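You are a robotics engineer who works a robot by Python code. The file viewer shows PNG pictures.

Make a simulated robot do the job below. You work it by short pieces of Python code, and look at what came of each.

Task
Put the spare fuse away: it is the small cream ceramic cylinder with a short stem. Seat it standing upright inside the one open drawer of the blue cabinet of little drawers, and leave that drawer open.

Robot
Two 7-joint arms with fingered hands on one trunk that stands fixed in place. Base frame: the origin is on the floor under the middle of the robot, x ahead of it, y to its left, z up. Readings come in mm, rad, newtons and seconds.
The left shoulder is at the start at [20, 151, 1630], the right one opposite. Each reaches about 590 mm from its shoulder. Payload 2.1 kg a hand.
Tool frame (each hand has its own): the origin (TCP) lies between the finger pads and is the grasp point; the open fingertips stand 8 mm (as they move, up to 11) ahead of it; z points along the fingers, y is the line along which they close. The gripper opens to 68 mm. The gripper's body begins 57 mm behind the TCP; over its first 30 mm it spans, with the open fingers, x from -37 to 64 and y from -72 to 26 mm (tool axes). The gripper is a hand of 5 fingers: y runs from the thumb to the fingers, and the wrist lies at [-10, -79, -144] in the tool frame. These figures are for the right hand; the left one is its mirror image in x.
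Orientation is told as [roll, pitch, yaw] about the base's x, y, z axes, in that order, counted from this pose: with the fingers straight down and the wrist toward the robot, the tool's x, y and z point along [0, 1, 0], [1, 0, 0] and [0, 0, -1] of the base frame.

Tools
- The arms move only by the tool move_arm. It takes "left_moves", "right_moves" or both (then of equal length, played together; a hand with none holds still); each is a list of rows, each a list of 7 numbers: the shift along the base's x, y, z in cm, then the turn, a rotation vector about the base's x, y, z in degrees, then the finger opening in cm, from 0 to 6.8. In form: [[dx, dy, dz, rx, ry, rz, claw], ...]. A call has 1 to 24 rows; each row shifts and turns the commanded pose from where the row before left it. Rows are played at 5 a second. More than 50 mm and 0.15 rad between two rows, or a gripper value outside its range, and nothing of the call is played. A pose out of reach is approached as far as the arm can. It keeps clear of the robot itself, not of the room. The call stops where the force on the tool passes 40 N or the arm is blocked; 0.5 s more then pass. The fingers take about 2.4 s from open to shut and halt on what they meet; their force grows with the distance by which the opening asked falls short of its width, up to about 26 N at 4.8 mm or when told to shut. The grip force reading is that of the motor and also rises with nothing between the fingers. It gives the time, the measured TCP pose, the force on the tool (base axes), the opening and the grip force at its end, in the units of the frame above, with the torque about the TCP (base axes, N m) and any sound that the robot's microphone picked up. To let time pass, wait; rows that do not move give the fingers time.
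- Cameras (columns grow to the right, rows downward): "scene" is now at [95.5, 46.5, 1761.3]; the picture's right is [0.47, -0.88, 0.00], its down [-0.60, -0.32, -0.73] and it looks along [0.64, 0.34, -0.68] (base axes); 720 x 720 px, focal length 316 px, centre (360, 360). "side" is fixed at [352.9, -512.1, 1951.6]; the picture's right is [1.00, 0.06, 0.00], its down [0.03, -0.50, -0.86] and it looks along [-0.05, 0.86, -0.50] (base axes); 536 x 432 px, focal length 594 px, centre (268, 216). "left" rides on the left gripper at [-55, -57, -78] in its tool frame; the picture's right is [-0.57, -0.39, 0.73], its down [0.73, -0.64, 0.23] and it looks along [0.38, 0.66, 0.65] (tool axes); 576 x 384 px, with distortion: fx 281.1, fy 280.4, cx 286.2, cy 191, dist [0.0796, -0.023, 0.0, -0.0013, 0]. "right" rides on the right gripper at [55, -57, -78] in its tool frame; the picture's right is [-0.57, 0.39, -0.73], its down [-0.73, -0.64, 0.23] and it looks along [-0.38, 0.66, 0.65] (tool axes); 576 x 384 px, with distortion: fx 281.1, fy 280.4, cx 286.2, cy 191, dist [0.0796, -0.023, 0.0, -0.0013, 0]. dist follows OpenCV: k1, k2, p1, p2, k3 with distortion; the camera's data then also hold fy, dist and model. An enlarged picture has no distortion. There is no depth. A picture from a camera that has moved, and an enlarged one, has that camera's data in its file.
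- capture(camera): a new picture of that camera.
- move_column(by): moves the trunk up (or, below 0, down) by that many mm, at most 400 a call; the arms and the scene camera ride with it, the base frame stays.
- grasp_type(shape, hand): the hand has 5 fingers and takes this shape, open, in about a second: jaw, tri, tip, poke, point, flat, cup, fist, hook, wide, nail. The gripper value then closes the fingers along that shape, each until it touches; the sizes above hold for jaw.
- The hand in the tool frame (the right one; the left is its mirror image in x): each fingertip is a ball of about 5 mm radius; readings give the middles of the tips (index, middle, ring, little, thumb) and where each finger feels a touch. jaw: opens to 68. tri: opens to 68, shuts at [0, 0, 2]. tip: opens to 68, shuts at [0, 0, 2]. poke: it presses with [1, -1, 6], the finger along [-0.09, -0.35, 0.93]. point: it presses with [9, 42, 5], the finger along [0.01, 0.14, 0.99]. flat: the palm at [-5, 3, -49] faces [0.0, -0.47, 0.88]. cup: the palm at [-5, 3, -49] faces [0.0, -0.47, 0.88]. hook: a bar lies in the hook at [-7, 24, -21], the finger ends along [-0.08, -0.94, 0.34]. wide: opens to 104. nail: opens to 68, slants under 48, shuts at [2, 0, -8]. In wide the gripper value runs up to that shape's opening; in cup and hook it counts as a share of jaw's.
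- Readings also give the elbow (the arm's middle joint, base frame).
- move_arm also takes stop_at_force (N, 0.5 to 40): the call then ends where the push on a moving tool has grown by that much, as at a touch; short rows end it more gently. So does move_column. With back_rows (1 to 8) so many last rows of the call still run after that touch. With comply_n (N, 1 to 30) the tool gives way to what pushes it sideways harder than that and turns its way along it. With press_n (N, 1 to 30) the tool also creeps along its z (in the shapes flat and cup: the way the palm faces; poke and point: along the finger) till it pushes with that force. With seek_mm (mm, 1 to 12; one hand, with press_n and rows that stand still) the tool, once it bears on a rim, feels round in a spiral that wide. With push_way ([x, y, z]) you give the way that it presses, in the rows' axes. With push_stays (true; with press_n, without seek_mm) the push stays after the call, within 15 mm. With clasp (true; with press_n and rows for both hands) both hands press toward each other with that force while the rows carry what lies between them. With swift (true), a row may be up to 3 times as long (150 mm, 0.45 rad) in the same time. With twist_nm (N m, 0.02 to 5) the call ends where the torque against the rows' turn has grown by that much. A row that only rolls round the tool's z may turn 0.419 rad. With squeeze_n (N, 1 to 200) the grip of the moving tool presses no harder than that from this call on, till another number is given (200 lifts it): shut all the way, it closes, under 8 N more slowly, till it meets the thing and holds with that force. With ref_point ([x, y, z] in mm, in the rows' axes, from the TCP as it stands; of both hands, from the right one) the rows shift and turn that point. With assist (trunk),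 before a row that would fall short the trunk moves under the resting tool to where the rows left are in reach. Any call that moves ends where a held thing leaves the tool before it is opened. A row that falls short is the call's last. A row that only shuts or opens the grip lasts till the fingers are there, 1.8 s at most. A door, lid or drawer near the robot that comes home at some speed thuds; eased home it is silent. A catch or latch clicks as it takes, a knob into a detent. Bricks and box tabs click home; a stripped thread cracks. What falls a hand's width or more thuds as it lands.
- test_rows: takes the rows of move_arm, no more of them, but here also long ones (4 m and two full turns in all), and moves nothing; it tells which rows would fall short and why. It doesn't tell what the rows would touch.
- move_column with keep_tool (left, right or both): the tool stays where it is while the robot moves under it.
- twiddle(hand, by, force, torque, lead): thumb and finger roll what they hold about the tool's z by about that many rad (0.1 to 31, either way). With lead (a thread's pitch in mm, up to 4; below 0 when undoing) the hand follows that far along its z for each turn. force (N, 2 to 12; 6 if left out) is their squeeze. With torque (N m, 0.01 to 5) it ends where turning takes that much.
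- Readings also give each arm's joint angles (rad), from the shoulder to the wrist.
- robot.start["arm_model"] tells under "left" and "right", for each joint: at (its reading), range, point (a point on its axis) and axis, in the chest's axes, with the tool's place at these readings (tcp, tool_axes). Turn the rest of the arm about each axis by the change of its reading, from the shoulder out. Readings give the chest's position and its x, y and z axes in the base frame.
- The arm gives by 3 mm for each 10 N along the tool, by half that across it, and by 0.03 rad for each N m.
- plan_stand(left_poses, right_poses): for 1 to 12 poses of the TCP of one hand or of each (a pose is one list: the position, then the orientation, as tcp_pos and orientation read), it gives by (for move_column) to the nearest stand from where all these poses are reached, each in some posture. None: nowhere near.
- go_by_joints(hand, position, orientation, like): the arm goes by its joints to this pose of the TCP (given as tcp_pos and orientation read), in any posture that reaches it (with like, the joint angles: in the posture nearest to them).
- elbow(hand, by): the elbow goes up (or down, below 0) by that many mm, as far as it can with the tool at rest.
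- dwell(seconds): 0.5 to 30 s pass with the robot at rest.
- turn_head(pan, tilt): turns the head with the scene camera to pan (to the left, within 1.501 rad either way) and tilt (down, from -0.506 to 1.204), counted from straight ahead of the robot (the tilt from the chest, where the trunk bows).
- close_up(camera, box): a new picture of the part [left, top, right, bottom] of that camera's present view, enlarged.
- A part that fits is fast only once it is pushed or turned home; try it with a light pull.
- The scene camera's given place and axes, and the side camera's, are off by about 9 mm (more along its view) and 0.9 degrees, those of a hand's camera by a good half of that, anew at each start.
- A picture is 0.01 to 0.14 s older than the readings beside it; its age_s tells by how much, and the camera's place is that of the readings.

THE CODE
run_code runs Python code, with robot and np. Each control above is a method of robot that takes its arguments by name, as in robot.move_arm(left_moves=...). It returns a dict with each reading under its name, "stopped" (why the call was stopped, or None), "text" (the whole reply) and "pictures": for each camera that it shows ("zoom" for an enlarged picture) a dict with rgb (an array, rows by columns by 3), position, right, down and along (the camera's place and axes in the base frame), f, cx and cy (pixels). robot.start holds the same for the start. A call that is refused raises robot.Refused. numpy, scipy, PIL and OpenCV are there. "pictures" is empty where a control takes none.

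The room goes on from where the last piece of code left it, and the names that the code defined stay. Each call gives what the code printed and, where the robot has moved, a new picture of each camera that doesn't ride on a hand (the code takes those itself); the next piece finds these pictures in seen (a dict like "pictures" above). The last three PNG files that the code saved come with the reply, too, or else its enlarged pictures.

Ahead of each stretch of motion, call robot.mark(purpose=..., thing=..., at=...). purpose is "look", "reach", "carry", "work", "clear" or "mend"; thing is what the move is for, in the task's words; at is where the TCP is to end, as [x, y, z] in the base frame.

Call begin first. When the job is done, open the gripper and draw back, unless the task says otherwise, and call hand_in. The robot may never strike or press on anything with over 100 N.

Request:
begin()

```text
The code runs in /workdir/runs/start0.
t: 0.0
left_tcp_pos: [213.9, 256.9, 1715.4]
left_orientation: [-0.001, 0.0, 0.001]
left_ft_force: [-0.7, -0.9, -0.2]
left_torque: [-0.02, 0.0, -0.01]
left_opening: 67.5
left_grip_force: 0.1
left_shape: jaw
left_fingertips: [[-4.0, 38.0, 2.6], [6.9, 38.7, 3.1], [18.3, 39.2, -0.9], [27.9, 37.3, -12.3], [-0.1, -39.4, 0.5]]
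left_joint angles: [0.48, 2.032, 0.405, 1.939, 2.07, -1.595, 0.506]
left_elbow: [-8.6, 345.8, 1734.8]
right_tcp_pos: [253.1, 33.0, 1655.4]
right_orientation: [0.001, 0.0, 0.0]
right_ft_force: [-0.2, -0.4, 0.0]
right_torque: [0.01, 0.0, 0.01]
right_opening: 67.8
right_grip_force: 0.0
right_shape: jaw
right_fingertips: [[3.5, 38.0, 1.1], [-6.1, 39.7, 2.8], [-18.1, 39.6, -0.5], [-28.1, 36.7, -12.6], [-0.3, -40.1, 1.7]]
right_joint angles: [2.25, 0.244, -1.398, 1.913, -1.482, 1.728, -1.461]
right_elbow: [187.4, -180.5, 1770.8]
trunk travel left (down, up): [-868.0, 35.0]
chest position: [4.7, 3.6, 1629.0]
chest axes: [[1.0, -0.0004, -0.0024], [0.0004, 1.0, -0.0017], [0.0024, 0.0017, 1.0]]
head pan, tilt: [0.49, 0.75]
at 0 s; pictures: scene, side
```

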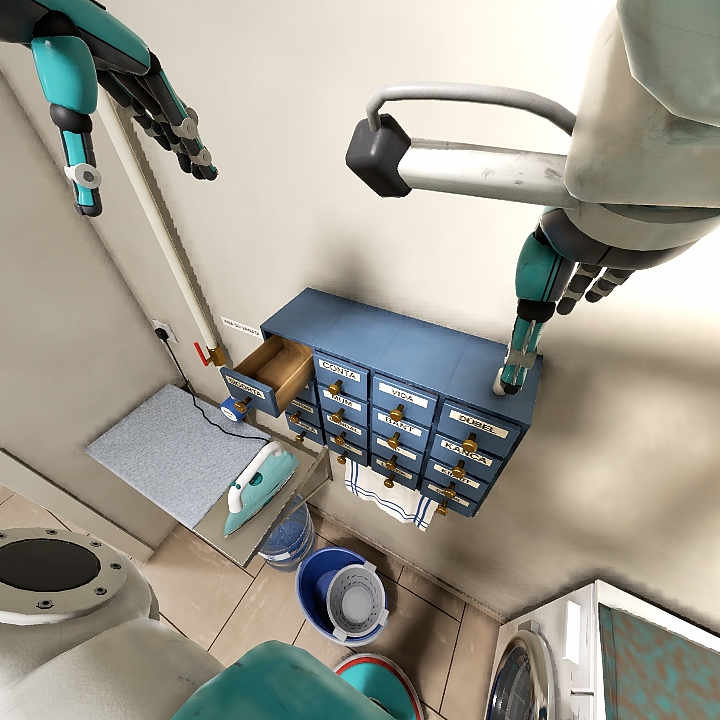

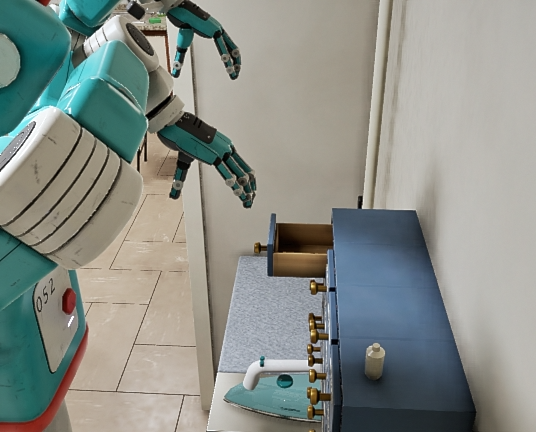

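```python
from PIL import Image
import json
print(robot.start.keys())
for k,p in robot.start['pictures'].items():
    print(k,{a:b for a,b in p.items() if a!='rgb'})
print(robot.start['arm_model'])
z1=robot.close_up(camera='side',box=[335,320,415,400])['pictures']['zoom']
z2=robot.close_up(camera='side',box=[245,190,365,300])['pictures']['zoom']
z3=robot.close_up(camera='scene',box=[210,310,330,430])['pictures']['zoom']
for z in (z1,z2,z3): print({a:b for a,b in z.items() if a!='rgb'}, z['rgb'].shape)
```

```text
dict_keys(['stopped', 'text', 't', 'left_tcp_pos', 'left_orientation', 'left_ft_force', 'left_torque', 'left_opening', 'left_grip_force', 'left_shape', 'left_fingertips', 'left_joint angles', 'left_elbow', 'right_tcp_pos', 'right_orientation', 'right_ft_force', 'right_torque', 'right_opening', 'right_grip_force', 'right_shape', 'right_fingertips', 'right_joint angles', 'right_elbow', 'trunk travel left (down, up)', 'chest position', 'chest axes', 'head pan, tilt', 'pictures', 'arm_model'])
scene {'position': array([  95.5,   46.5, 1761.3]), 'right': array([ 4.714e-01, -8.819e-01,  4.000e-04]), 'down': array([-0.6034, -0.3229, -0.7291]), 'along': array([ 0.6432,  0.3435, -0.6844]), 'f': 316.1, 'cx': 360.0, 'cy': 360.0, 'age_s': 0.126}
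right {'position': array([ 195.4,   89. , 1732.7]), 'right': array([ 0.3876, -0.5672,  0.7266]), 'down': array([-0.6401, -0.7329, -0.2306]), 'along': array([ 0.6634, -0.3758, -0.6471]), 'f': 281.1, 'cx': 286.2, 'cy': 191.0, 'fy': 280.4, 'dist': array([ 0.0796, -0.023 ,  0.    , -0.0013,  0.    ]), 'model': 'radial', 'age_s': 0.133}
left {'position': array([ 157.8,  200.1, 1793.8]), 'right': array([-0.3878, -0.5664, -0.7271]), 'down': array([-0.6393,  0.7336, -0.2305]), 'along': array([ 0.664 ,  0.3755, -0.6466]), 'f': 281.1, 'cx': 286.2, 'cy': 191.0, 'fy': 280.4, 'dist': array([ 0.0796, -0.023 ,  0.    , -0.0013,  0.    ]), 'model': 'radial', 'age_s': 0.137}
side {'position': array([ 352.9, -512.1, 1951.6]), 'right': array([0.9982, 0.0597, 0.    ]), 'down': array([ 0.0301, -0.5037, -0.8633]), 'along': array([-0.0516,  0.8618, -0.5046]), 'f': 593.5, 'cx': 268.0, 'cy': 216.0, 'age_s': 0.124}
{'left': {'at': [0.48066, 2.03156, 0.40439, 1.93924, 2.07048, -1.59506, 0.50667], 'range': [[-1.15192, 2.96706], [-0.40143, 2.56563], [-2.56563, 2.56563], [0.03491, 2.51327], [-2.86234, 2.86234], [-2.00713, 2.00713], [-3.00197, 3.00197]], 'point': [[16.2, 88.9, 0.4], [16.2, 148.0, 0.5], [2.7, 206.7, 26.4], [-12.4, 339.0, 105.6], [32.6, 327.2, 157.0], [126.0, 260.5, 231.9], [159.3, 260.6, 188.1]], 'axis': [[0.0, -1.0, -0.0017], [0.8856, -0.0008, 0.4644], [0.2065, -0.895, -0.3953], [0.7309, 0.4097, -0.5459], [-0.6813, 0.4867, -0.5468], [-0.3867, -0.8735, -0.2957], [-0.6049, -0.0018, 0.7963]], 'slides': [False, False, False, False, False, False, False], 'tcp': [205.8, 250.9, 88.4], 'tool_axes': [[0.0003, 1.0, 0.0025], [1.0, -0.0004, 0.0039], [0.0039, 0.0025, -1.0]]}, 'right': {'at': [2.25008, 0.24347, -1.39853, 1.91358, -1.48109, 1.72735, -1.46067], 'range': [[-1.15192, 2.96706], [-0.40143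, 2.56563], [-2.56563, 2.56563], [0.03491, 2.51327], [-2.86234, 2.86234], [-2.00713, 2.00713], [-3.00197, 3.00197]], 'point': [[16.2, -94.5, 0.1], [16.2, -153.7, 0.0], [65.6, -169.5, 40.0], [182.7, -182.3, 140.6], [189.7, -116.6, 161.7], [164.8, 17.9, 170.3], [198.1, 18.1, 126.5]], 'axis': [[0.0, -1.0, -0.0017], [0.63, 0.0013, -0.7766], [0.7537, -0.2421, 0.611], [-0.6528, -0.1677, 0.7387], [-0.1813, 0.9814, 0.0625], [-0.791, -0.1078, -0.6022], [0.6054, 0.0037, -0.7959]], 'slides': [False, False, False, False, False, False, False], 'tcp': [244.7, 28.5, 26.8], 'tool_axes': [[-0.0005, 1.0, 0.0043], [1.0, 0.0005, 0.0046], [0.0046, 0.0043, -1.0]]}}
{'position': array([ 352.9, -512.1, 1951.6]), 'right': array([0.9982, 0.0597, 0.    ]), 'down': array([ 0.0301, -0.5037, -0.8633]), 'along': array([-0.0516,  0.8618, -0.5046]), 'f': 3204.7, 'cx': -309.8, 'cy': -561.6, 'age_s': 0.124} (432, 536, 3)
{'position': array([ 352.9, -512.1, 1951.6]), 'right': array([0.9982, 0.0597, 0.    ]), 'down': array([ 0.0301, -0.5037, -0.8633]), 'along': array([-0.0516,  0.8618, -0.5046]), 'f': 2330.7, 'cx': 122.7, 'cy': 102.1, 'age_s': 0.124} (432, 536, 3)
{'position': array([  95.5,   46.5, 1761.3]), 'right': array([ 4.714e-01, -8.819e-01,  4.000e-04]), 'down': array([-0.6034, -0.3229, -0.7291]), 'along': array([ 0.6432,  0.3435, -0.6844]), 'f': 1896.8, 'cx': 900.0, 'cy': 300.0, 'age_s': 0.126} (720, 720, 3)
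at 0 s; pictures: 002_zoom.png, 003_zoom.png, 004_zoom.png
```

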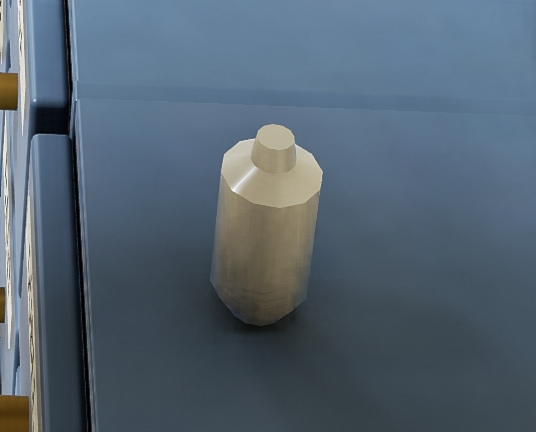

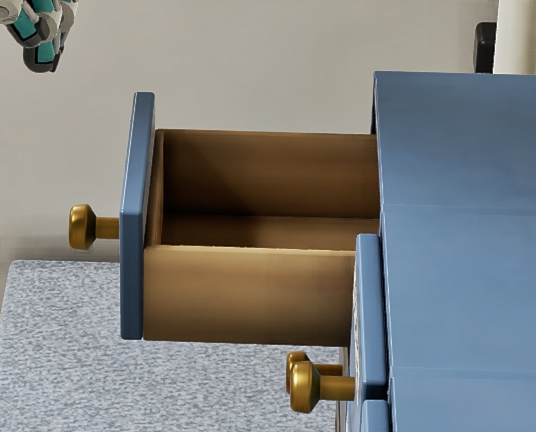

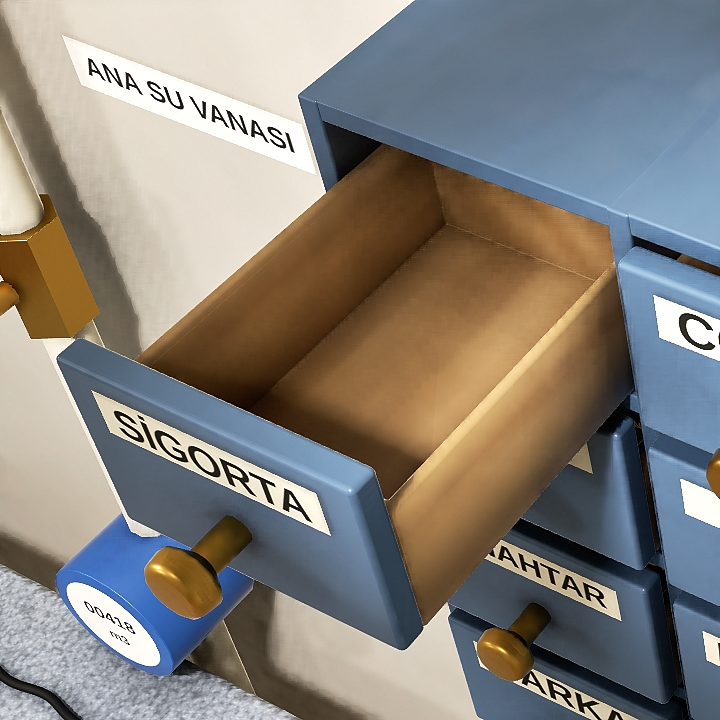

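```python
P0=robot.start['pictures']
def save(p,name,s=1):
    im=Image.fromarray(p['rgb'].astype(np.uint8))
    if s!=1: im=im.resize((int(im.width*s),int(im.height*s)),Image.LANCZOS)
    im.save(name)
save(P0['right'],'r0.png',2); save(P0['left'],'l0.png',2)
z4=robot.close_up(camera='scene',box=[440,330,560,450])['pictures']['zoom']
save(z4,'z4.png')
```

```text
at 0 s; pictures: r0.png, l0.png, z4.png
```

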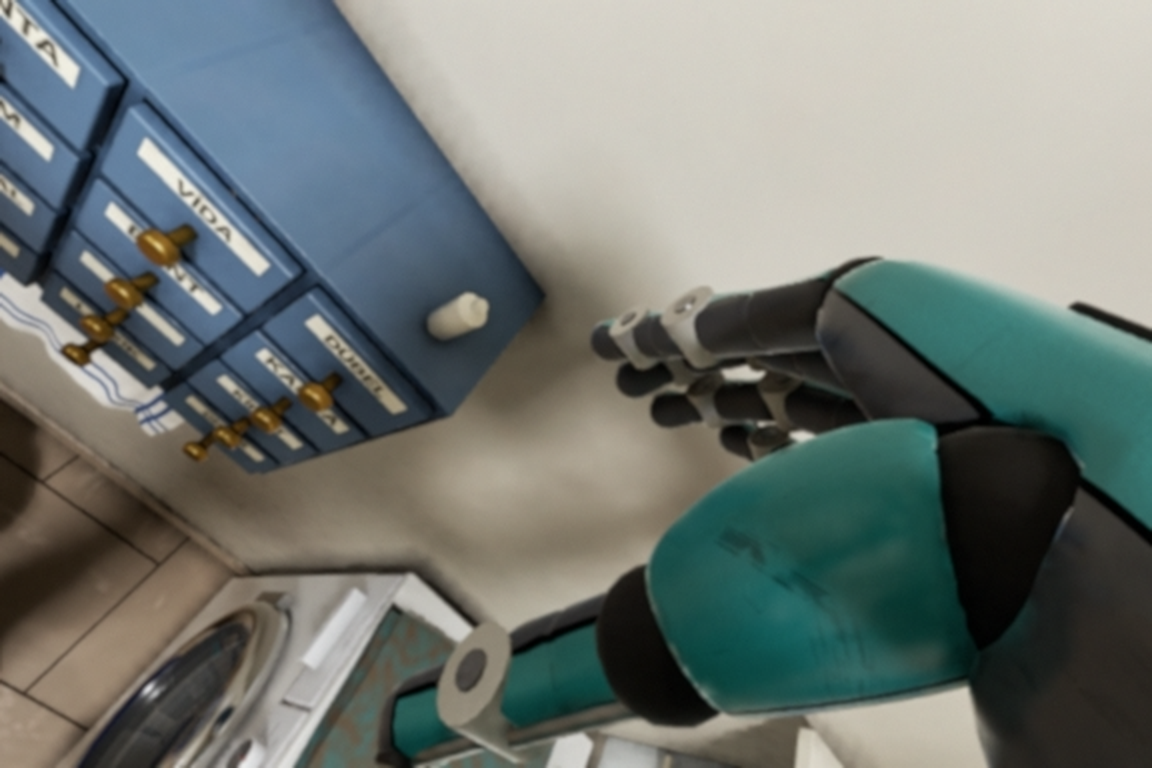

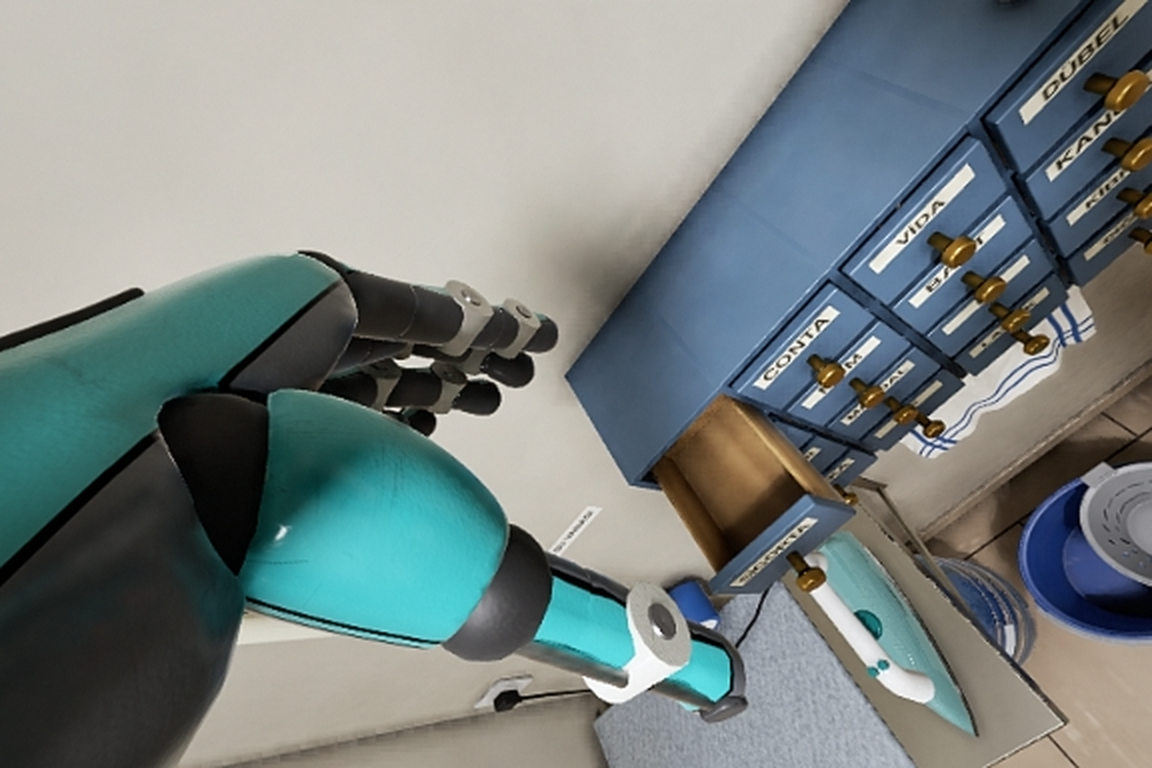

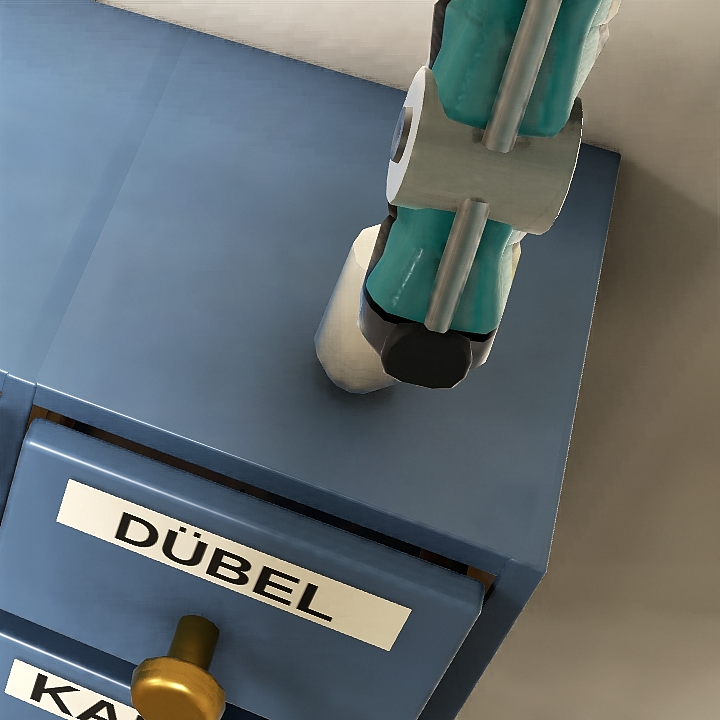

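```python
from PIL import ImageDraw
Z={}
def zoom(name,cam,box):
    z=robot.close_up(camera=cam,box=box)['pictures']['zoom']; z['cam']=cam; Z[name]=z; return z
def sheet(names,fn,cols=2,s=1):
    ims=[Image.fromarray(Z[n]['rgb'].astype(np.uint8)) for n in names]
    w=max(i.width for i in ims);h=max(i.height for i in ims)
    rows=(len(ims)+cols-1)//cols
    S=Image.new('RGB',(w*cols,h*rows))
    for k,i in enumerate(ims):
        S.paste(i,((k%cols)*w,(k//cols)*h))
    S.save(fn); print(fn,w,h)
z1['cam']='side';z2['cam']='side';z3['cam']='scene';z4['cam']='scene'
Z.update(z1=z1,z2=z2,z3=z3,z4=z4)
zoom('r1','right',[180,120,324,216])
zoom('r2','right',[40,70,184,166])
zoom('l1','left',[270,170,414,266])
zoom('l2','left',[310,210,454,306])
sheet(['r1','r2','l1','l2'],'s1.png')
zoom('s1','side',[320,180,427,266])
zoom('s2','side',[400,346,507,432])
zoom('s3','side',[290,346,397,432])
zoom('s4','side',[290,265,397,351])
sheet(['s1','s2','s3','s4'],'s2.png')
zoom('c1','scene',[250,270,370,390])
zoom('c2','scene',[380,370,500,490])
sheet(['c1','c2'],'s3.png')
```

```text
s1.png 576 384
s2.png 536 432
s3.png 720 720
at 0 s; pictures: s1.png, s2.png, s3.png
```

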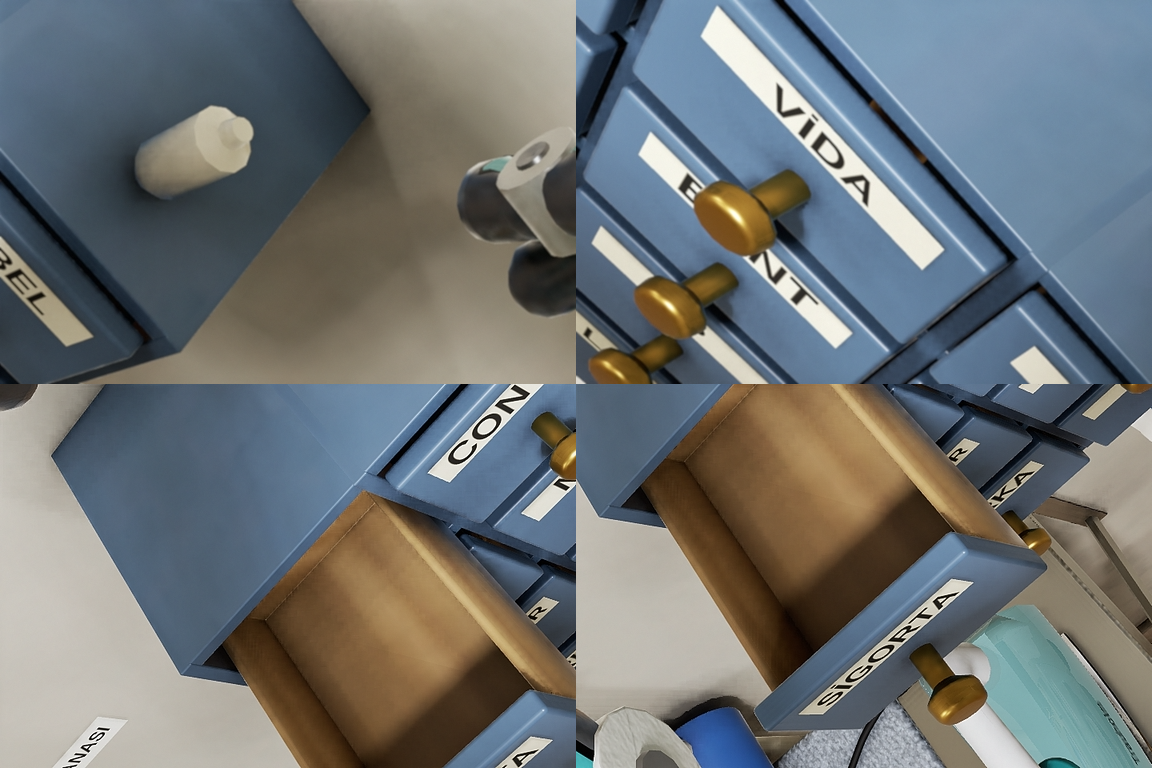

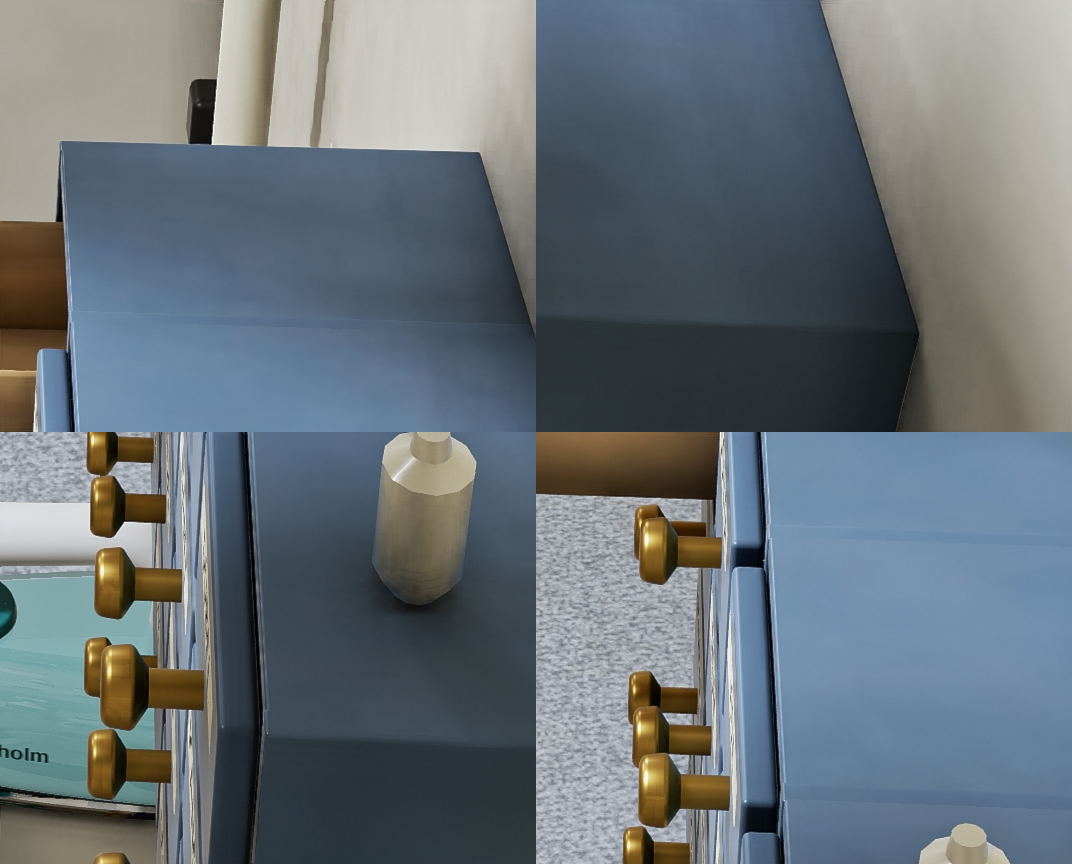

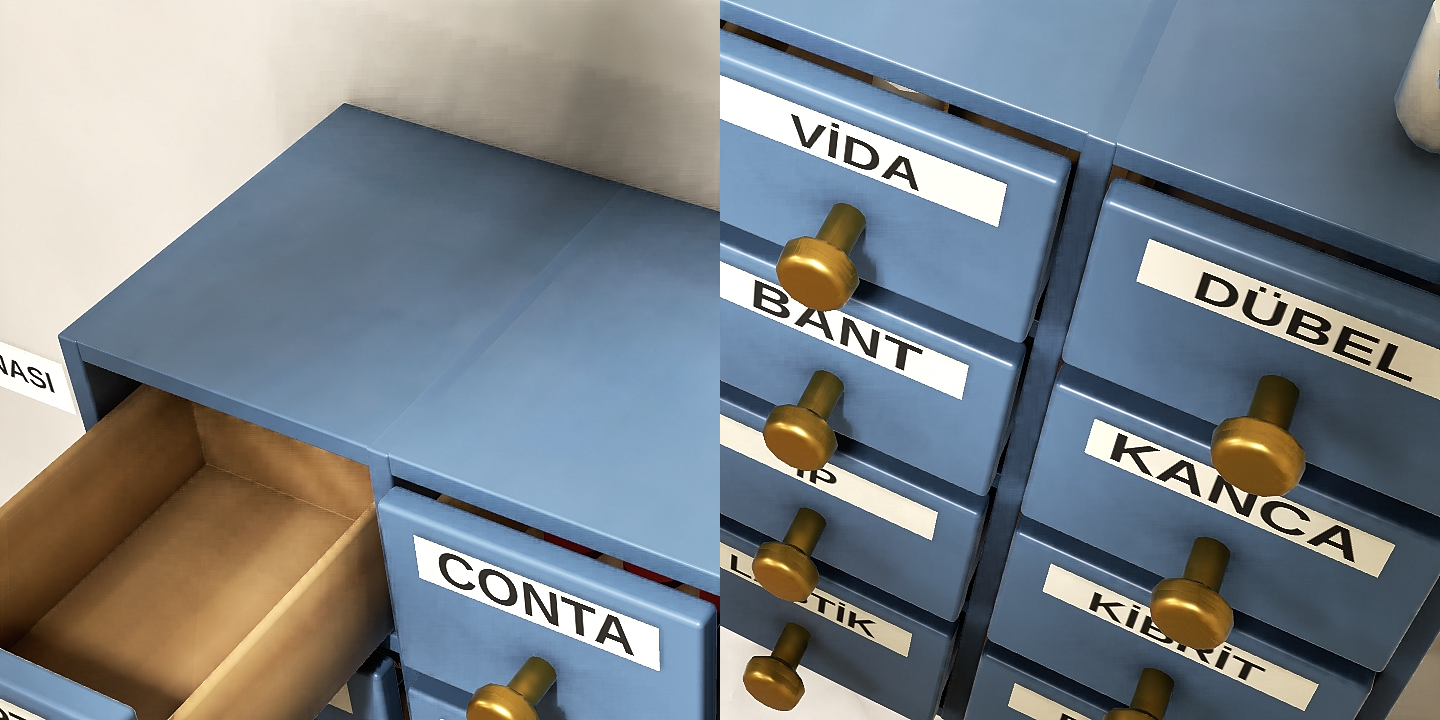

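```python
from scipy.spatial.transform import Rotation as Rot
from scipy.optimize import least_squares
zoom('l3','left',[400,60,544,156])
zoom('c3','scene',[340,350,460,470])
save(Z['l3'],'l3.png',2); save(Z['c3'],'c3.png')
obs=[
('A','c1',59,335),('A','s1',61,141),('A','l1',181,675-384),('A','z3',299,95),
('B','c1',345,102),('B','s1',480,153),('B','l1',52,455-384),
('C','z4',621,153),('C','s2',919-536,333),('C','r1',370,110),
('D','z4',547,571),('D','s3',264,735-432),('D','r1',181,351),
('F','z1',275.5,137),('F','r1',242,129),
('V1','r2',718-576,6),('V2','r2',944-576,250),('V3','r2',922-576,270),('V4','r2',701-576,37),
('V2','c2',1007-720,184),('V3','c2',998-720,227),
('D2','z4',411,610),('D3','z4',390,651),('D2','r1',92,337),('D3','r1',66,346),
('S1','z3',92,390),('S2','z3',317,493),('S3','z3',331,537),('S4','z3',112,432),
('S1','l2',798-576,714-384),('S2','l2',952-576,579-384),('S3','l2',973-576,583-384),('S4','l2',826-576,714-384),
('FBL','z3',445,223),('FBL','l1',264,620-384),
('C4','c1',420,578),('C1','c1',414,535),('C1','l1',428,473-384),('C4','l1',449,482-384),
]
def proj(z,X,dc=np.zeros(6)):
    R=np.array([z['right'],z['down'],z['along']])
    R=(Rot.from_rotvec(dc[3:]).as_matrix()@R.T).T
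    q=R@(np.asarray(X,float)-z['position']-dc[:3])
    return np.array([z['cx']+z['f']*q[0]/q[2],z['cy']+z.get('fy',z['f'])*q[1]/q[2]])
def ray(z,u,v,dc=np.zeros(6)):
    R=np.array([z['right'],z['down'],z['along']])
    R=(Rot.from_rotvec(dc[3:]).as_matrix()@R.T).T
    d=R.T@np.array([(u-z['cx'])/z['f'],(v-z['cy'])/z.get('fy',z['f']),1]);return z['position']+dc[:3],d/np.linalg.norm(d)
def tri(rs):
    A=sum(np.eye(3)-np.outer(d,d) for o,d in rs);b=sum((np.eye(3)-np.outer(d,d))@o for o,d in rs)
    return np.linalg.solve(A,b)
cams=['scene','side','left','right']
def BA(obs):
    names=[n for n in dict.fromkeys(o[0] for o in obs) if len({Z[o[1]]['cam'] for o in obs if o[0]==n})>1]
    X0=np.array([tri([ray(Z[o[1]],o[2],o[3]) for o in obs if o[0]==n]) for n in names])
    def f(x):
        dc={c:x[6*i:6*i+6] for i,c in enumerate(cams)};X=dict(zip(names,x[24:].reshape(-1,3)))
        r=[]
        for n,zn,u,v in obs:
            if n in X: r+=list((proj(Z[zn],X[n],dc[Z[zn]['cam']])-[u,v])/1.5)
        for c in cams:
            k=1 if c in('scene','side') else .55
            r+=list(dc[c][:3]/(5.5*k))+list(dc[c][3:]/(0.009*k))
        r+=[(X[a][2]-X['A'][2])/.3 for a in 'BCD']
        return np.array(r)
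    s=least_squares(f,np.r_[np.zeros(24),X0.ravel()],x_scale='jac')
    cov=np.linalg.inv(s.jac.T@s.jac);sd=np.sqrt(np.diag(cov))[24:].reshape(-1,3)
    X=dict(zip(names,s.x[24:].reshape(-1,3)));dc={c:s.x[6*i:6*i+6] for i,c in enumerate(cams)}
    for n,x0,e in zip(names,X0,sd): print(n,x0.round(1),X[n].round(1),e.round(1))
    for c in cams: print(c,dc[c][:3].round(1),np.degrees(dc[c][3:]).round(2))
    print('cost',s.cost,np.abs(s.fun).max())
    return X,dc
X,DC=BA(obs)
```

```text
A [ 410.9  420.8 1420.3] [ 402.7  425.8 1424.5] [3.4 4.5 3.9]
B [ 560.   421.2 1421.6] [ 551.5  425.5 1424.5] [4.5 4.6 3.9]
C [ 560.4  -31.1 1419.9] [ 551.   -30.9 1424.6] [3.8 2.5 3.9]
D [ 408.8  -30.7 1419. ] [ 401.6  -30.5 1424.4] [2.8 2.3 3.8]
F [ 448.3   21.9 1465.6] [ 439.7   16.9 1474.6] [3.  2.3 3.5]
V2 [ 387.5  104.  1417.2] [ 392.6  104.2 1407.3] [4.3 2.4 6. ]
V3 [ 386.4  103.8 1402.7] [ 393.1  104.2 1389.8] [4.3 2.4 6.2]
D2 [ 391.1   -7.2 1410.9] [ 389.2   -8.4 1410.7] [3.5 2.3 4.9]
D3 [ 390.5   -7.1 1396. ] [ 390.4   -8.9 1393. ] [3.6 2.4 5.1]
S1 [ 301.5  404.1 1397.2] [ 292.5  405.5 1408.9] [2.9 4.6 4.6]
S2 [ 298.8  322.8 1402.3] [ 291.3  327.3 1410.7] [2.8 3.7 4.5]
S3 [ 299.3  323.5 1384.4] [ 292.   328.4 1392.2] [2.8 3.8 4.7]
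S4 [ 299.6  400.7 1384. ] [ 291.   402.7 1395.1] [2.9 4.6 4.8]
FBL [ 446.6  409.8 1343.1] [ 436.3  413.  1352.3] [4.2 5.  5.3]
C4 [ 398.2  286.7 1387.8] [ 390.8  292.5 1393.5] [3.6 3.5 4.6]
C1 [ 397.7  286.6 1404.7] [ 390.1  292.  1411. ] [3.6 3.5 4.4]
scene [-6.5  4.   9.6] [ 0.3   0.75 -0.08]
side [-2.4  4.   1.5] [-0.09  0.36  0.26]
left [-0.8  3.6 -0.6] [0.29 0.02 0.14]
right [ 3.5 -6.  -2.8] [-0.26 -0.   -0.12]
cost 11.774749690821974 1.9980900031527054
at 0 s; pictures: l3.png, c3.png
```

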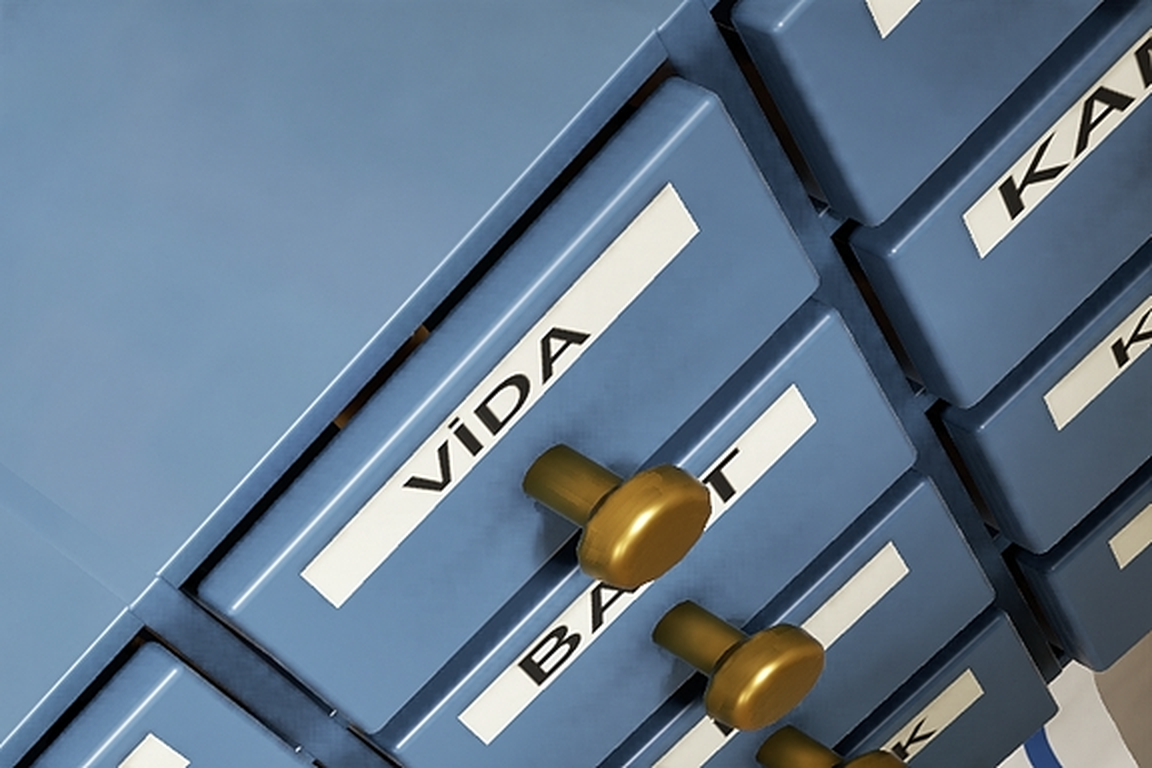

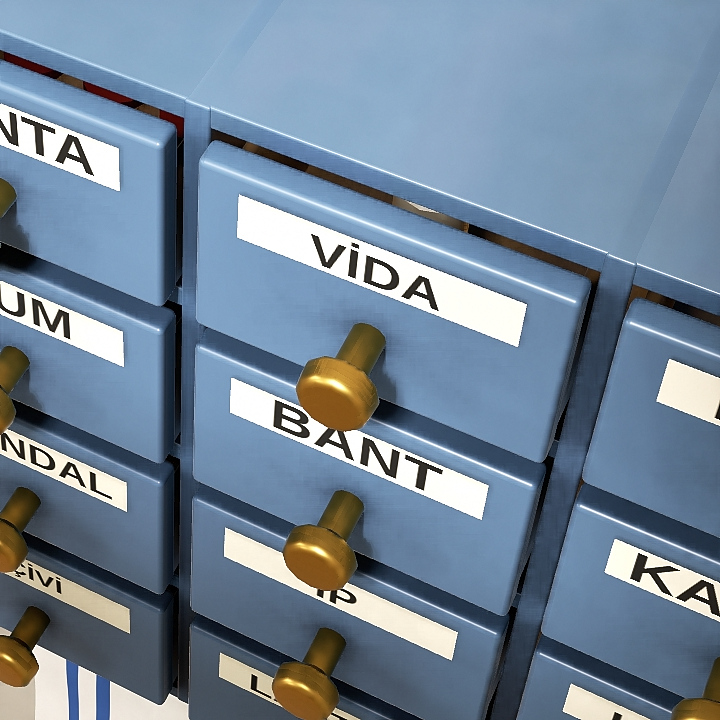

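```python
obs+=[('V1','l3',301/2,574/2),('V2','l3',670/2,183/2),('V3','l3',700/2,231/2),('V4','l3',337/2,608/2),
('V1','c3',238,195),('V2','c3',526,303),('V3','c3',519,347),('V4','c3',237,238),
('B1','l3',458/2,717/2),('B2','l3',794/2,384/2),('B3','l3',817/2,421/2),('B4','l3',487/2,744/2),
('B1','c3',231,378),('B2','c3',488,485),('B3','c3',483,520),('B4','c3',230,412),
('B1','r2',651-576,132),('B2','r2',853-576,332),('B3','r2',838-576,348),('B4','r2',639-576,153),
]
X,DC=BA(obs)
def R_(zn,u,v): return ray(Z[zn],u,v,DC[Z[zn]['cam']])
def onpl(zn,u,v,ax,val):
    o,d=R_(zn,u,v);return o+d*(val-o[ax])/d[ax]
zt=X['A'][2]
print('floor back right', onpl('z3',597,280,2,X['FBL'][2]))
print('floor left edge', onpl('z3',255,402,2,X['FBL'][2]))
print('side: floor-left edge', onpl('z2',270,217,1,X['FBL'][1]))
print('side: left wall top', onpl('z2',270,133,1,X['FBL'][1]),onpl('z2',163,131,1,X['FBL'][1]))
zw=onpl('z2',270,133,1,X['FBL'][1])[2]
print('side right wall top',onpl('z2',160,246,2,zw),onpl('z2',350,251,2,zw),onpl('z2',145,249,2,zw))
print('scene right wall top',onpl('z3',388,500,2,zw),onpl('z3',612,263,2,zw))
print('scene left wall top',onpl('z3',138,358,2,zw),onpl('z3',382,145,2,zw))
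print('front panel',tri([R_('z3',77,339),R_('z2',154,93)]),tri([R_('z3',374,468),R_('z2',142,210)]))
F=X['F']
for nm,uv in dict(stemL=(257,137),stemR=(294,137),shL=(222,170),shR=(323,176),botL=(210,280),botR=(309,288),stembL=(251,158),stembR=(297,160)).items():
    print(nm,onpl('z1',*uv,1,F[1]).round(1))
print('bottom front',onpl('z1',260,325,2,zt), 'sh front',onpl('z1',280,208,1,F[1]-11))
```

```text
A [ 410.9  420.8 1420.3] [ 403.4  426.2 1425.4] [3.2 4.4 3.8]
B [ 560.   421.2 1421.6] [ 552.3  425.9 1425.4] [4.3 4.5 3.8]
C [ 560.4  -31.1 1419.9] [ 550.6  -31.3 1425.4] [3.8 2.4 3.8]
D [ 408.8  -30.7 1419. ] [ 401.4  -30.9 1425.3] [2.8 2.3 3.8]
F [ 448.3   21.9 1465.6] [ 439.4   16.7 1475.1] [3.  2.2 3.4]
V1 [ 379.   175.3 1430. ] [ 390.7  180.5 1410.9] [3.1 2.6 4.2]
V2 [ 383.5  100.7 1423.5] [ 390.5  103.3 1410.9] [3.1 2.3 4.2]
V3 [ 383.6  100.5 1407.6] [ 391.   103.2 1393.4] [3.1 2.3 4.3]
V4 [ 379.1  175.3 1414.3] [ 391.1  180.6 1393.7] [3.1 2.6 4.3]
D2 [ 391.1   -7.2 1410.9] [ 388.7   -8.8 1412. ] [3.4 2.3 4.6]
D3 [ 390.5   -7.1 1396. ] [ 389.6   -9.2 1394.7] [3.4 2.3 4.8]
S1 [ 301.5  404.1 1397.2] [ 293.   405.8 1409.8] [2.7 4.4 4.4]
S2 [ 298.8  322.8 1402.3] [ 292.1  327.9 1410.7] [2.6 3.6 4.3]
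S3 [ 299.3  323.5 1384.4] [ 292.8  329.  1392.2] [2.6 3.6 4.5]
S4 [ 299.6  400.7 1384. ] [ 291.5  403.1 1395.8] [2.7 4.4 4.6]
FBL [ 446.6  409.8 1343.1] [ 437.   413.5 1353.1] [4.1 4.9 5.3]
C4 [ 398.2  286.7 1387.8] [ 392.1  293.1 1393.2] [3.3 3.4 4.4]
C1 [ 397.7  286.6 1404.7] [ 391.4  292.6 1410.7] [3.2 3.4 4.3]
B1 [ 378.5  174.9 1359. ] [ 391.4  180.6 1332.7] [3.2 2.7 4.9]
B2 [ 378.9  102.5 1357.9] [ 391.3  103.4 1332.6] [3.2 2.4 5. ]
B3 [ 379.5  102.2 1341.5] [ 392.3  102.9 1314.3] [3.2 2.4 5.2]
B4 [ 378.3  174.9 1344.3] [ 391.6  180.7 1316.2] [3.2 2.7 5.1]
scene [-6.2  2.3 10.4] [ 0.46  0.77 -0.04]
side [-4.1  3.6  0.4] [0.02 0.28 0.15]
left [-0.9  3.8 -0.2] [ 0.31 -0.07  0.13]
right [ 4.  -5.6 -3.1] [-0.52  0.05 -0.05]
cost 15.060608859612605 1.8892050394852158
floor back right [ 437.13272658  351.91893543 1353.08121723]
floor left edge [ 344.12152304  413.5567108  1353.08121723]
side: floor-left edge [ 357.61871155  413.45653804 1352.38889734]
side: left wall top [ 356.38023016  413.45653804 1398.45266629] [ 307.06697229  413.45653804 1397.92180381]
side right wall top [ 310.34591412  317.43851882 1398.45266629] [ 391.02322132  318.07379539 1398.45266629] [ 304.08904111  314.80165591 1398.45266629]
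scene right wall top [ 305.74062593  319.43585807 1398.45266629] [ 407.47347281  319.3293794  1398.45266629]
scene left wall top [ 314.34185102  414.70816687 1398.45266629] [ 419.84839666  414.74989442 1398.45266629]
front panel [ 302.50318863  418.97338847 1414.67412138] [ 302.43617501  316.74218293 1416.39606003]
stemL [ 435.5   16.7 1475. ]
stemR [ 443.4   16.7 1475.4]
shL [ 428.8   16.7 1465.2]
shR [ 450.6   16.7 1464.6]
botL [ 428.8   16.7 1432.6]
botR [ 450.6   16.7 1431.4]
stembL [ 434.8   16.7 1468.9]
stembR [ 444.6   16.7 1468.9]
bottom front [ 439.83054209   10.93764551 1425.36908255] sh front [ 440.23522743    5.66320185 1465.24206024]
at 0 s; pictures: none, as the robot has not moved
```

```python
L0=np.array(robot.start['left_tcp_pos'])
def rows_from(pts,start,op=4.5):
    out=[];p=np.array(start,float)
    for q in pts:
        q=np.array(q,float);out.append(list((q-p)/10)+[0,0,0,op]);p=q
    return out
pts=[[439,16,1500],[439,16,1460],[439,16,1490],[352,358,1490],[352,358,1388]]
r=robot.test_rows(left_moves=rows_from(pts,L0));print(r['text'])
rr=[[-2,-20,0,0,0,0,6.8]]+[[0,0,0,0,0,0,6.8]]*4
r=robot.test_rows(left_moves=rows_from(pts,L0),right_moves=rr);print(r['text'])
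print(robot.plan_stand(left_poses=[p+[0,0,0] for p in pts])['text'])
```

```text
left hand would fall short: row 1, 2, 3, 4 (row 1: joint 1, 2 at its end (1 is at the shoulder); short by 87.0 mm and 0.0 rad; another posture of the arm reaches the last pose; with assist the robot looks for a place from which the rows are in reach)
left fingertips at the last pose, as now bent (base frame): [[388.0, 352.0, 1387.0], [389.0, 363.0, 1386.0], [389.0, 374.0, 1389.0], [387.0, 384.0, 1401.0], [311.0, 356.0, 1388.0]]
left hand would fall short: row 1, 2, 3, 4 (row 1: joint 1, 2 at its end (1 is at the shoulder); short by 87.0 mm and 0.0 rad; another posture of the arm reaches the last pose; with assist the robot looks for a place from which the rows are in reach)
left fingertips at the last pose, as now bent (base frame): [[388.0, 352.0, 1387.0], [389.0, 363.0, 1386.0], [389.0, 374.0, 1389.0], [387.0, 384.0, 1401.0], [311.0, 356.0, 1388.0]]
right fingertips at the last pose, as now bent (base frame): [[269.0, -164.0, 1653.0], [270.0, -175.0, 1652.0], [270.0, -186.0, 1655.0], [268.0, -196.0, 1667.0], [192.0, -168.0, 1654.0]]
by: 0.0
at 0 s; pictures: scene, side
```

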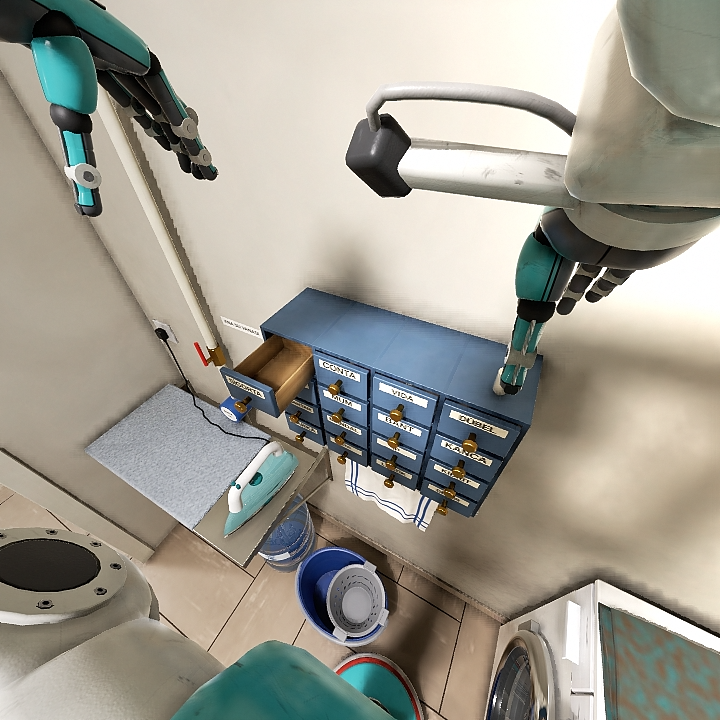

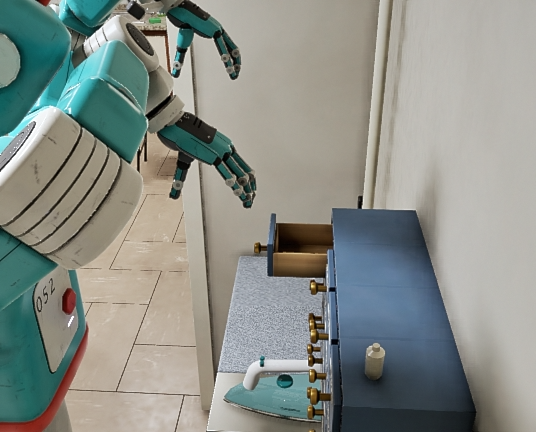

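```python
AM=robot.start['arm_model']
CP=np.array(robot.start['chest position']);CA=np.array(robot.start['chest axes'])
def fk(side,q,cp=None):
    m=AM[side];R=np.eye(3);t=np.zeros(3);P=[]
    for i in range(7):
        p=np.array(m['point'][i]);a=np.array(m['axis'][i]);a=a/np.linalg.norm(a)
        P.append(R@p+t)
        Ri=Rot.from_rotvec(a*(q[i]-m['at'][i])).as_matrix()
        t=R@(p-Ri@p)+t;R=R@Ri
    cp=CP if cp is None else cp
    tcp=CA.T@(R@np.array(m['tcp'])+t)+cp
    T=CA.T@R@np.array(m['tool_axes']).T
    return tcp,T,[CA.T@p+cp for p in P]
T0=np.array([[0,1,0],[1,0,0],[0,0,-1.]]).T
def Tof(o): return Rot.from_euler('xyz',o).as_matrix()@T0
print(fk('left',robot.start['left_joint angles'])[:2])
def ik(side,pos,ori,q0,w=0.0):
    rg=np.array(AM[side]['range']);Tt=Tof(ori)
    def f(q):
        p,T,_=fk(side,q)
        return np.r_[p-pos,300*Rot.from_matrix(T@Tt.T).as_rotvec(),w*(q-q0)]
    s=least_squares(f,np.clip(q0,rg[:,0]+.01,rg[:,1]-.01),bounds=(rg[:,0],rg[:,1]))
    return s.x,np.linalg.norm(s.fun[:6])
rng=np.random.default_rng(0);rg=np.array(AM['left']['range'])
np.set_printoptions(suppress=True,linewidth=160)
for pos,ori in (([439,16,1460],[0,0,0]),([439,16,1460],[0,0,-.5]),([352,358,1388],[0,0,0])):
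    print(pos,ori);S=[]
    for k in range(25):
        q,e=ik('left',np.array(pos),ori,rng.uniform(rg[:,0],rg[:,1]),0.3)
        if e<1:S.append(q)
    for q in sorted(S,key=lambda q:(q[5]>0,q[0])): print(q.round(2),fk('left',q)[2][3].round(0),np.minimum(q-rg[:,0],rg[:,1]-q).min().round(2))
```

```text
(array([ 210.87775188,  254.62023142, 1716.56366086]), array([[ 9.01473712e-04,  1.00000858e+00,  1.77123516e-03],
       [ 1.00000259e+00, -9.90917250e-04,  1.84703263e-03],
       [ 1.84840486e-03,  1.76971559e-03, -1.00001178e+00]]))
[439, 16, 1460] [0, 0, 0]
[ 0.82 -0.36 -0.11  1.33 -0.33 -1.55  0.19] [ 186.   72. 1508.] 0.04
[ 0.83 -0.28 -0.21  1.33 -0.23 -1.57  0.27] [ 191.   85. 1507.] 0.12
[ 1.16  0.19 -1.02  1.33  0.53 -1.48  0.88] [ 227.  171. 1554.] 0.53
[ 1.18  0.2  -1.05  1.33  0.55 -1.47  0.9 ] [ 227.  173. 1557.] 0.54
[ 1.3   0.25 -1.26  1.33  0.71 -1.38  1.01] [ 233.  182. 1579.] 0.62
[ 1.92  0.12 -2.29  1.33  1.4  -0.79  1.39] [ 232.  159. 1689.] 0.28
[ 2.05 -0.03 -2.57  1.33  1.65 -0.57  1.4 ] [ 224.  131. 1712.] 0.0
[ 1.02  0.08 -0.76  1.33 -2.83  1.56 -2.43] [ 217.  151. 1530.] 0.03
[ 1.35  0.26 -1.33  1.33 -2.38  1.35 -2.09] [ 234.  185. 1587.] 0.48
[ 1.66  0.26 -1.83  1.33 -2.05  1.09 -1.88] [ 238.  184. 1642.] 0.66
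[ 1.72  0.24 -1.93  1.33 -1.99  1.03 -1.85] [ 238.  181. 1652.] 0.64
[ 1.89  0.15 -2.22  1.33 -1.79  0.84 -1.77] [ 234.  164. 1683.] 0.35
[439, 16, 1460] [0, 0, -0.5]
[ 1.1   0.24 -0.88  1.3   0.77 -1.31  0.27] [ 222.  184. 1546.] 0.64
[ 1.45  0.37 -1.49  1.3   1.15 -1.    0.51] [ 232.  208. 1605.] 0.78
[ 1.64  0.36 -1.8   1.3   1.34 -0.81  0.59] [ 234.  206. 1638.] 0.76
[ 1.78  0.31 -2.04  1.3   1.51 -0.67  0.62] [ 234.  197. 1662.] 0.52
[ 1.86  0.27 -2.19  1.3   1.63 -0.57  0.62] [ 233.  189. 1676.] 0.37
[ 1.18  0.29 -1.02  1.3  -2.27  1.24 -2.8 ] [ 225.  193. 1559.] 0.2
[ 1.72  0.34 -1.94  1.3  -1.71  0.73 -2.53] [ 234.  202. 1651.] 0.47
[ 1.77  0.32 -2.03  1.3  -1.65  0.68 -2.53] [ 234.  198. 1660.] 0.48
[352, 358, 1388] [0, 0, 0]
[-1.    2.03  0.21  1.47  2.01 -0.16  0.01] [ 119.  345. 1663.] 0.15
[-0.98  2.06  0.15  1.47  2.19 -0.13 -0.14] [ 124.  342. 1668.] 0.17
[-0.97  2.17  0.01  1.47 -2.86 -0.08 -1.25] [ 137.  331. 1679.] 0.0
[ 0.23  0.92  0.04  1.47  0.97 -1.13 -0.12] [  75.  327. 1508.] 0.88
[ 0.24  0.83  0.15  1.47  0.89 -1.21 -0.19] [  80.  315. 1494.] 0.8
[ 0.27  0.73  0.25  1.47  0.8  -1.29 -0.26] [  87.  302. 1483.] 0.72
[ 0.27  0.72  0.26  1.47  0.79 -1.3  -0.27] [  88.  300. 1482.] 0.71
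[ 0.29  0.68  0.29  1.47  0.75 -1.33 -0.3 ] [  91.  294. 1478.] 0.68
[ 0.47  0.36  0.63  1.47  0.39 -1.54 -0.63] [ 130.  242. 1461.] 0.47
[ 0.68  0.15  0.92  1.47  0.06 -1.61 -0.93] [ 167.  205. 1473.] 0.4
[ 1.29  1.38 -1.67  1.47  1.44 -0.54  0.18] [  85.  361. 1608.] 0.89
[ 1.56  1.36 -2.01  1.47  1.49 -0.48  0.19] [  89.  360. 1618.] 0.55
[ 0.24  0.86  0.11  1.47 -2.23  1.19  2.98] [  79.  319. 1498.] 0.02
[ 0.54  0.28  0.73  1.47 -2.86  1.58  2.41] [ 142.  228. 1463.] 0.0
[ 0.92  1.37 -1.23  1.47 -1.76  0.62 -2.99] [  80.  361. 1595.] 0.01
[0.94 0.02 1.26 1.47 2.86 1.58 1.9 ] [ 202.  179. 1508.] 0.0
[ 1.02 -0.01  1.35  1.47  2.77  1.55  1.81] [ 210.  175. 1520.] 0.09
[ 1.35 -0.01  1.76  1.47  2.43  1.36  1.51] [ 234.  174. 1578.] 0.39
[1.76 0.18 2.27 1.47 2.04 0.98 1.18] [ 232.  210. 1653.] 0.3
[ 1.97  1.27 -2.57  1.47 -1.5   0.34 -2.95] [ 101.  356. 1640.] 0.0
[ 1.97  1.27 -2.57  1.47 -1.5   0.34 -2.95] [ 101.  356. 1640.] 0.0
at 0 s; pictures: none, as the robot has not moved
```

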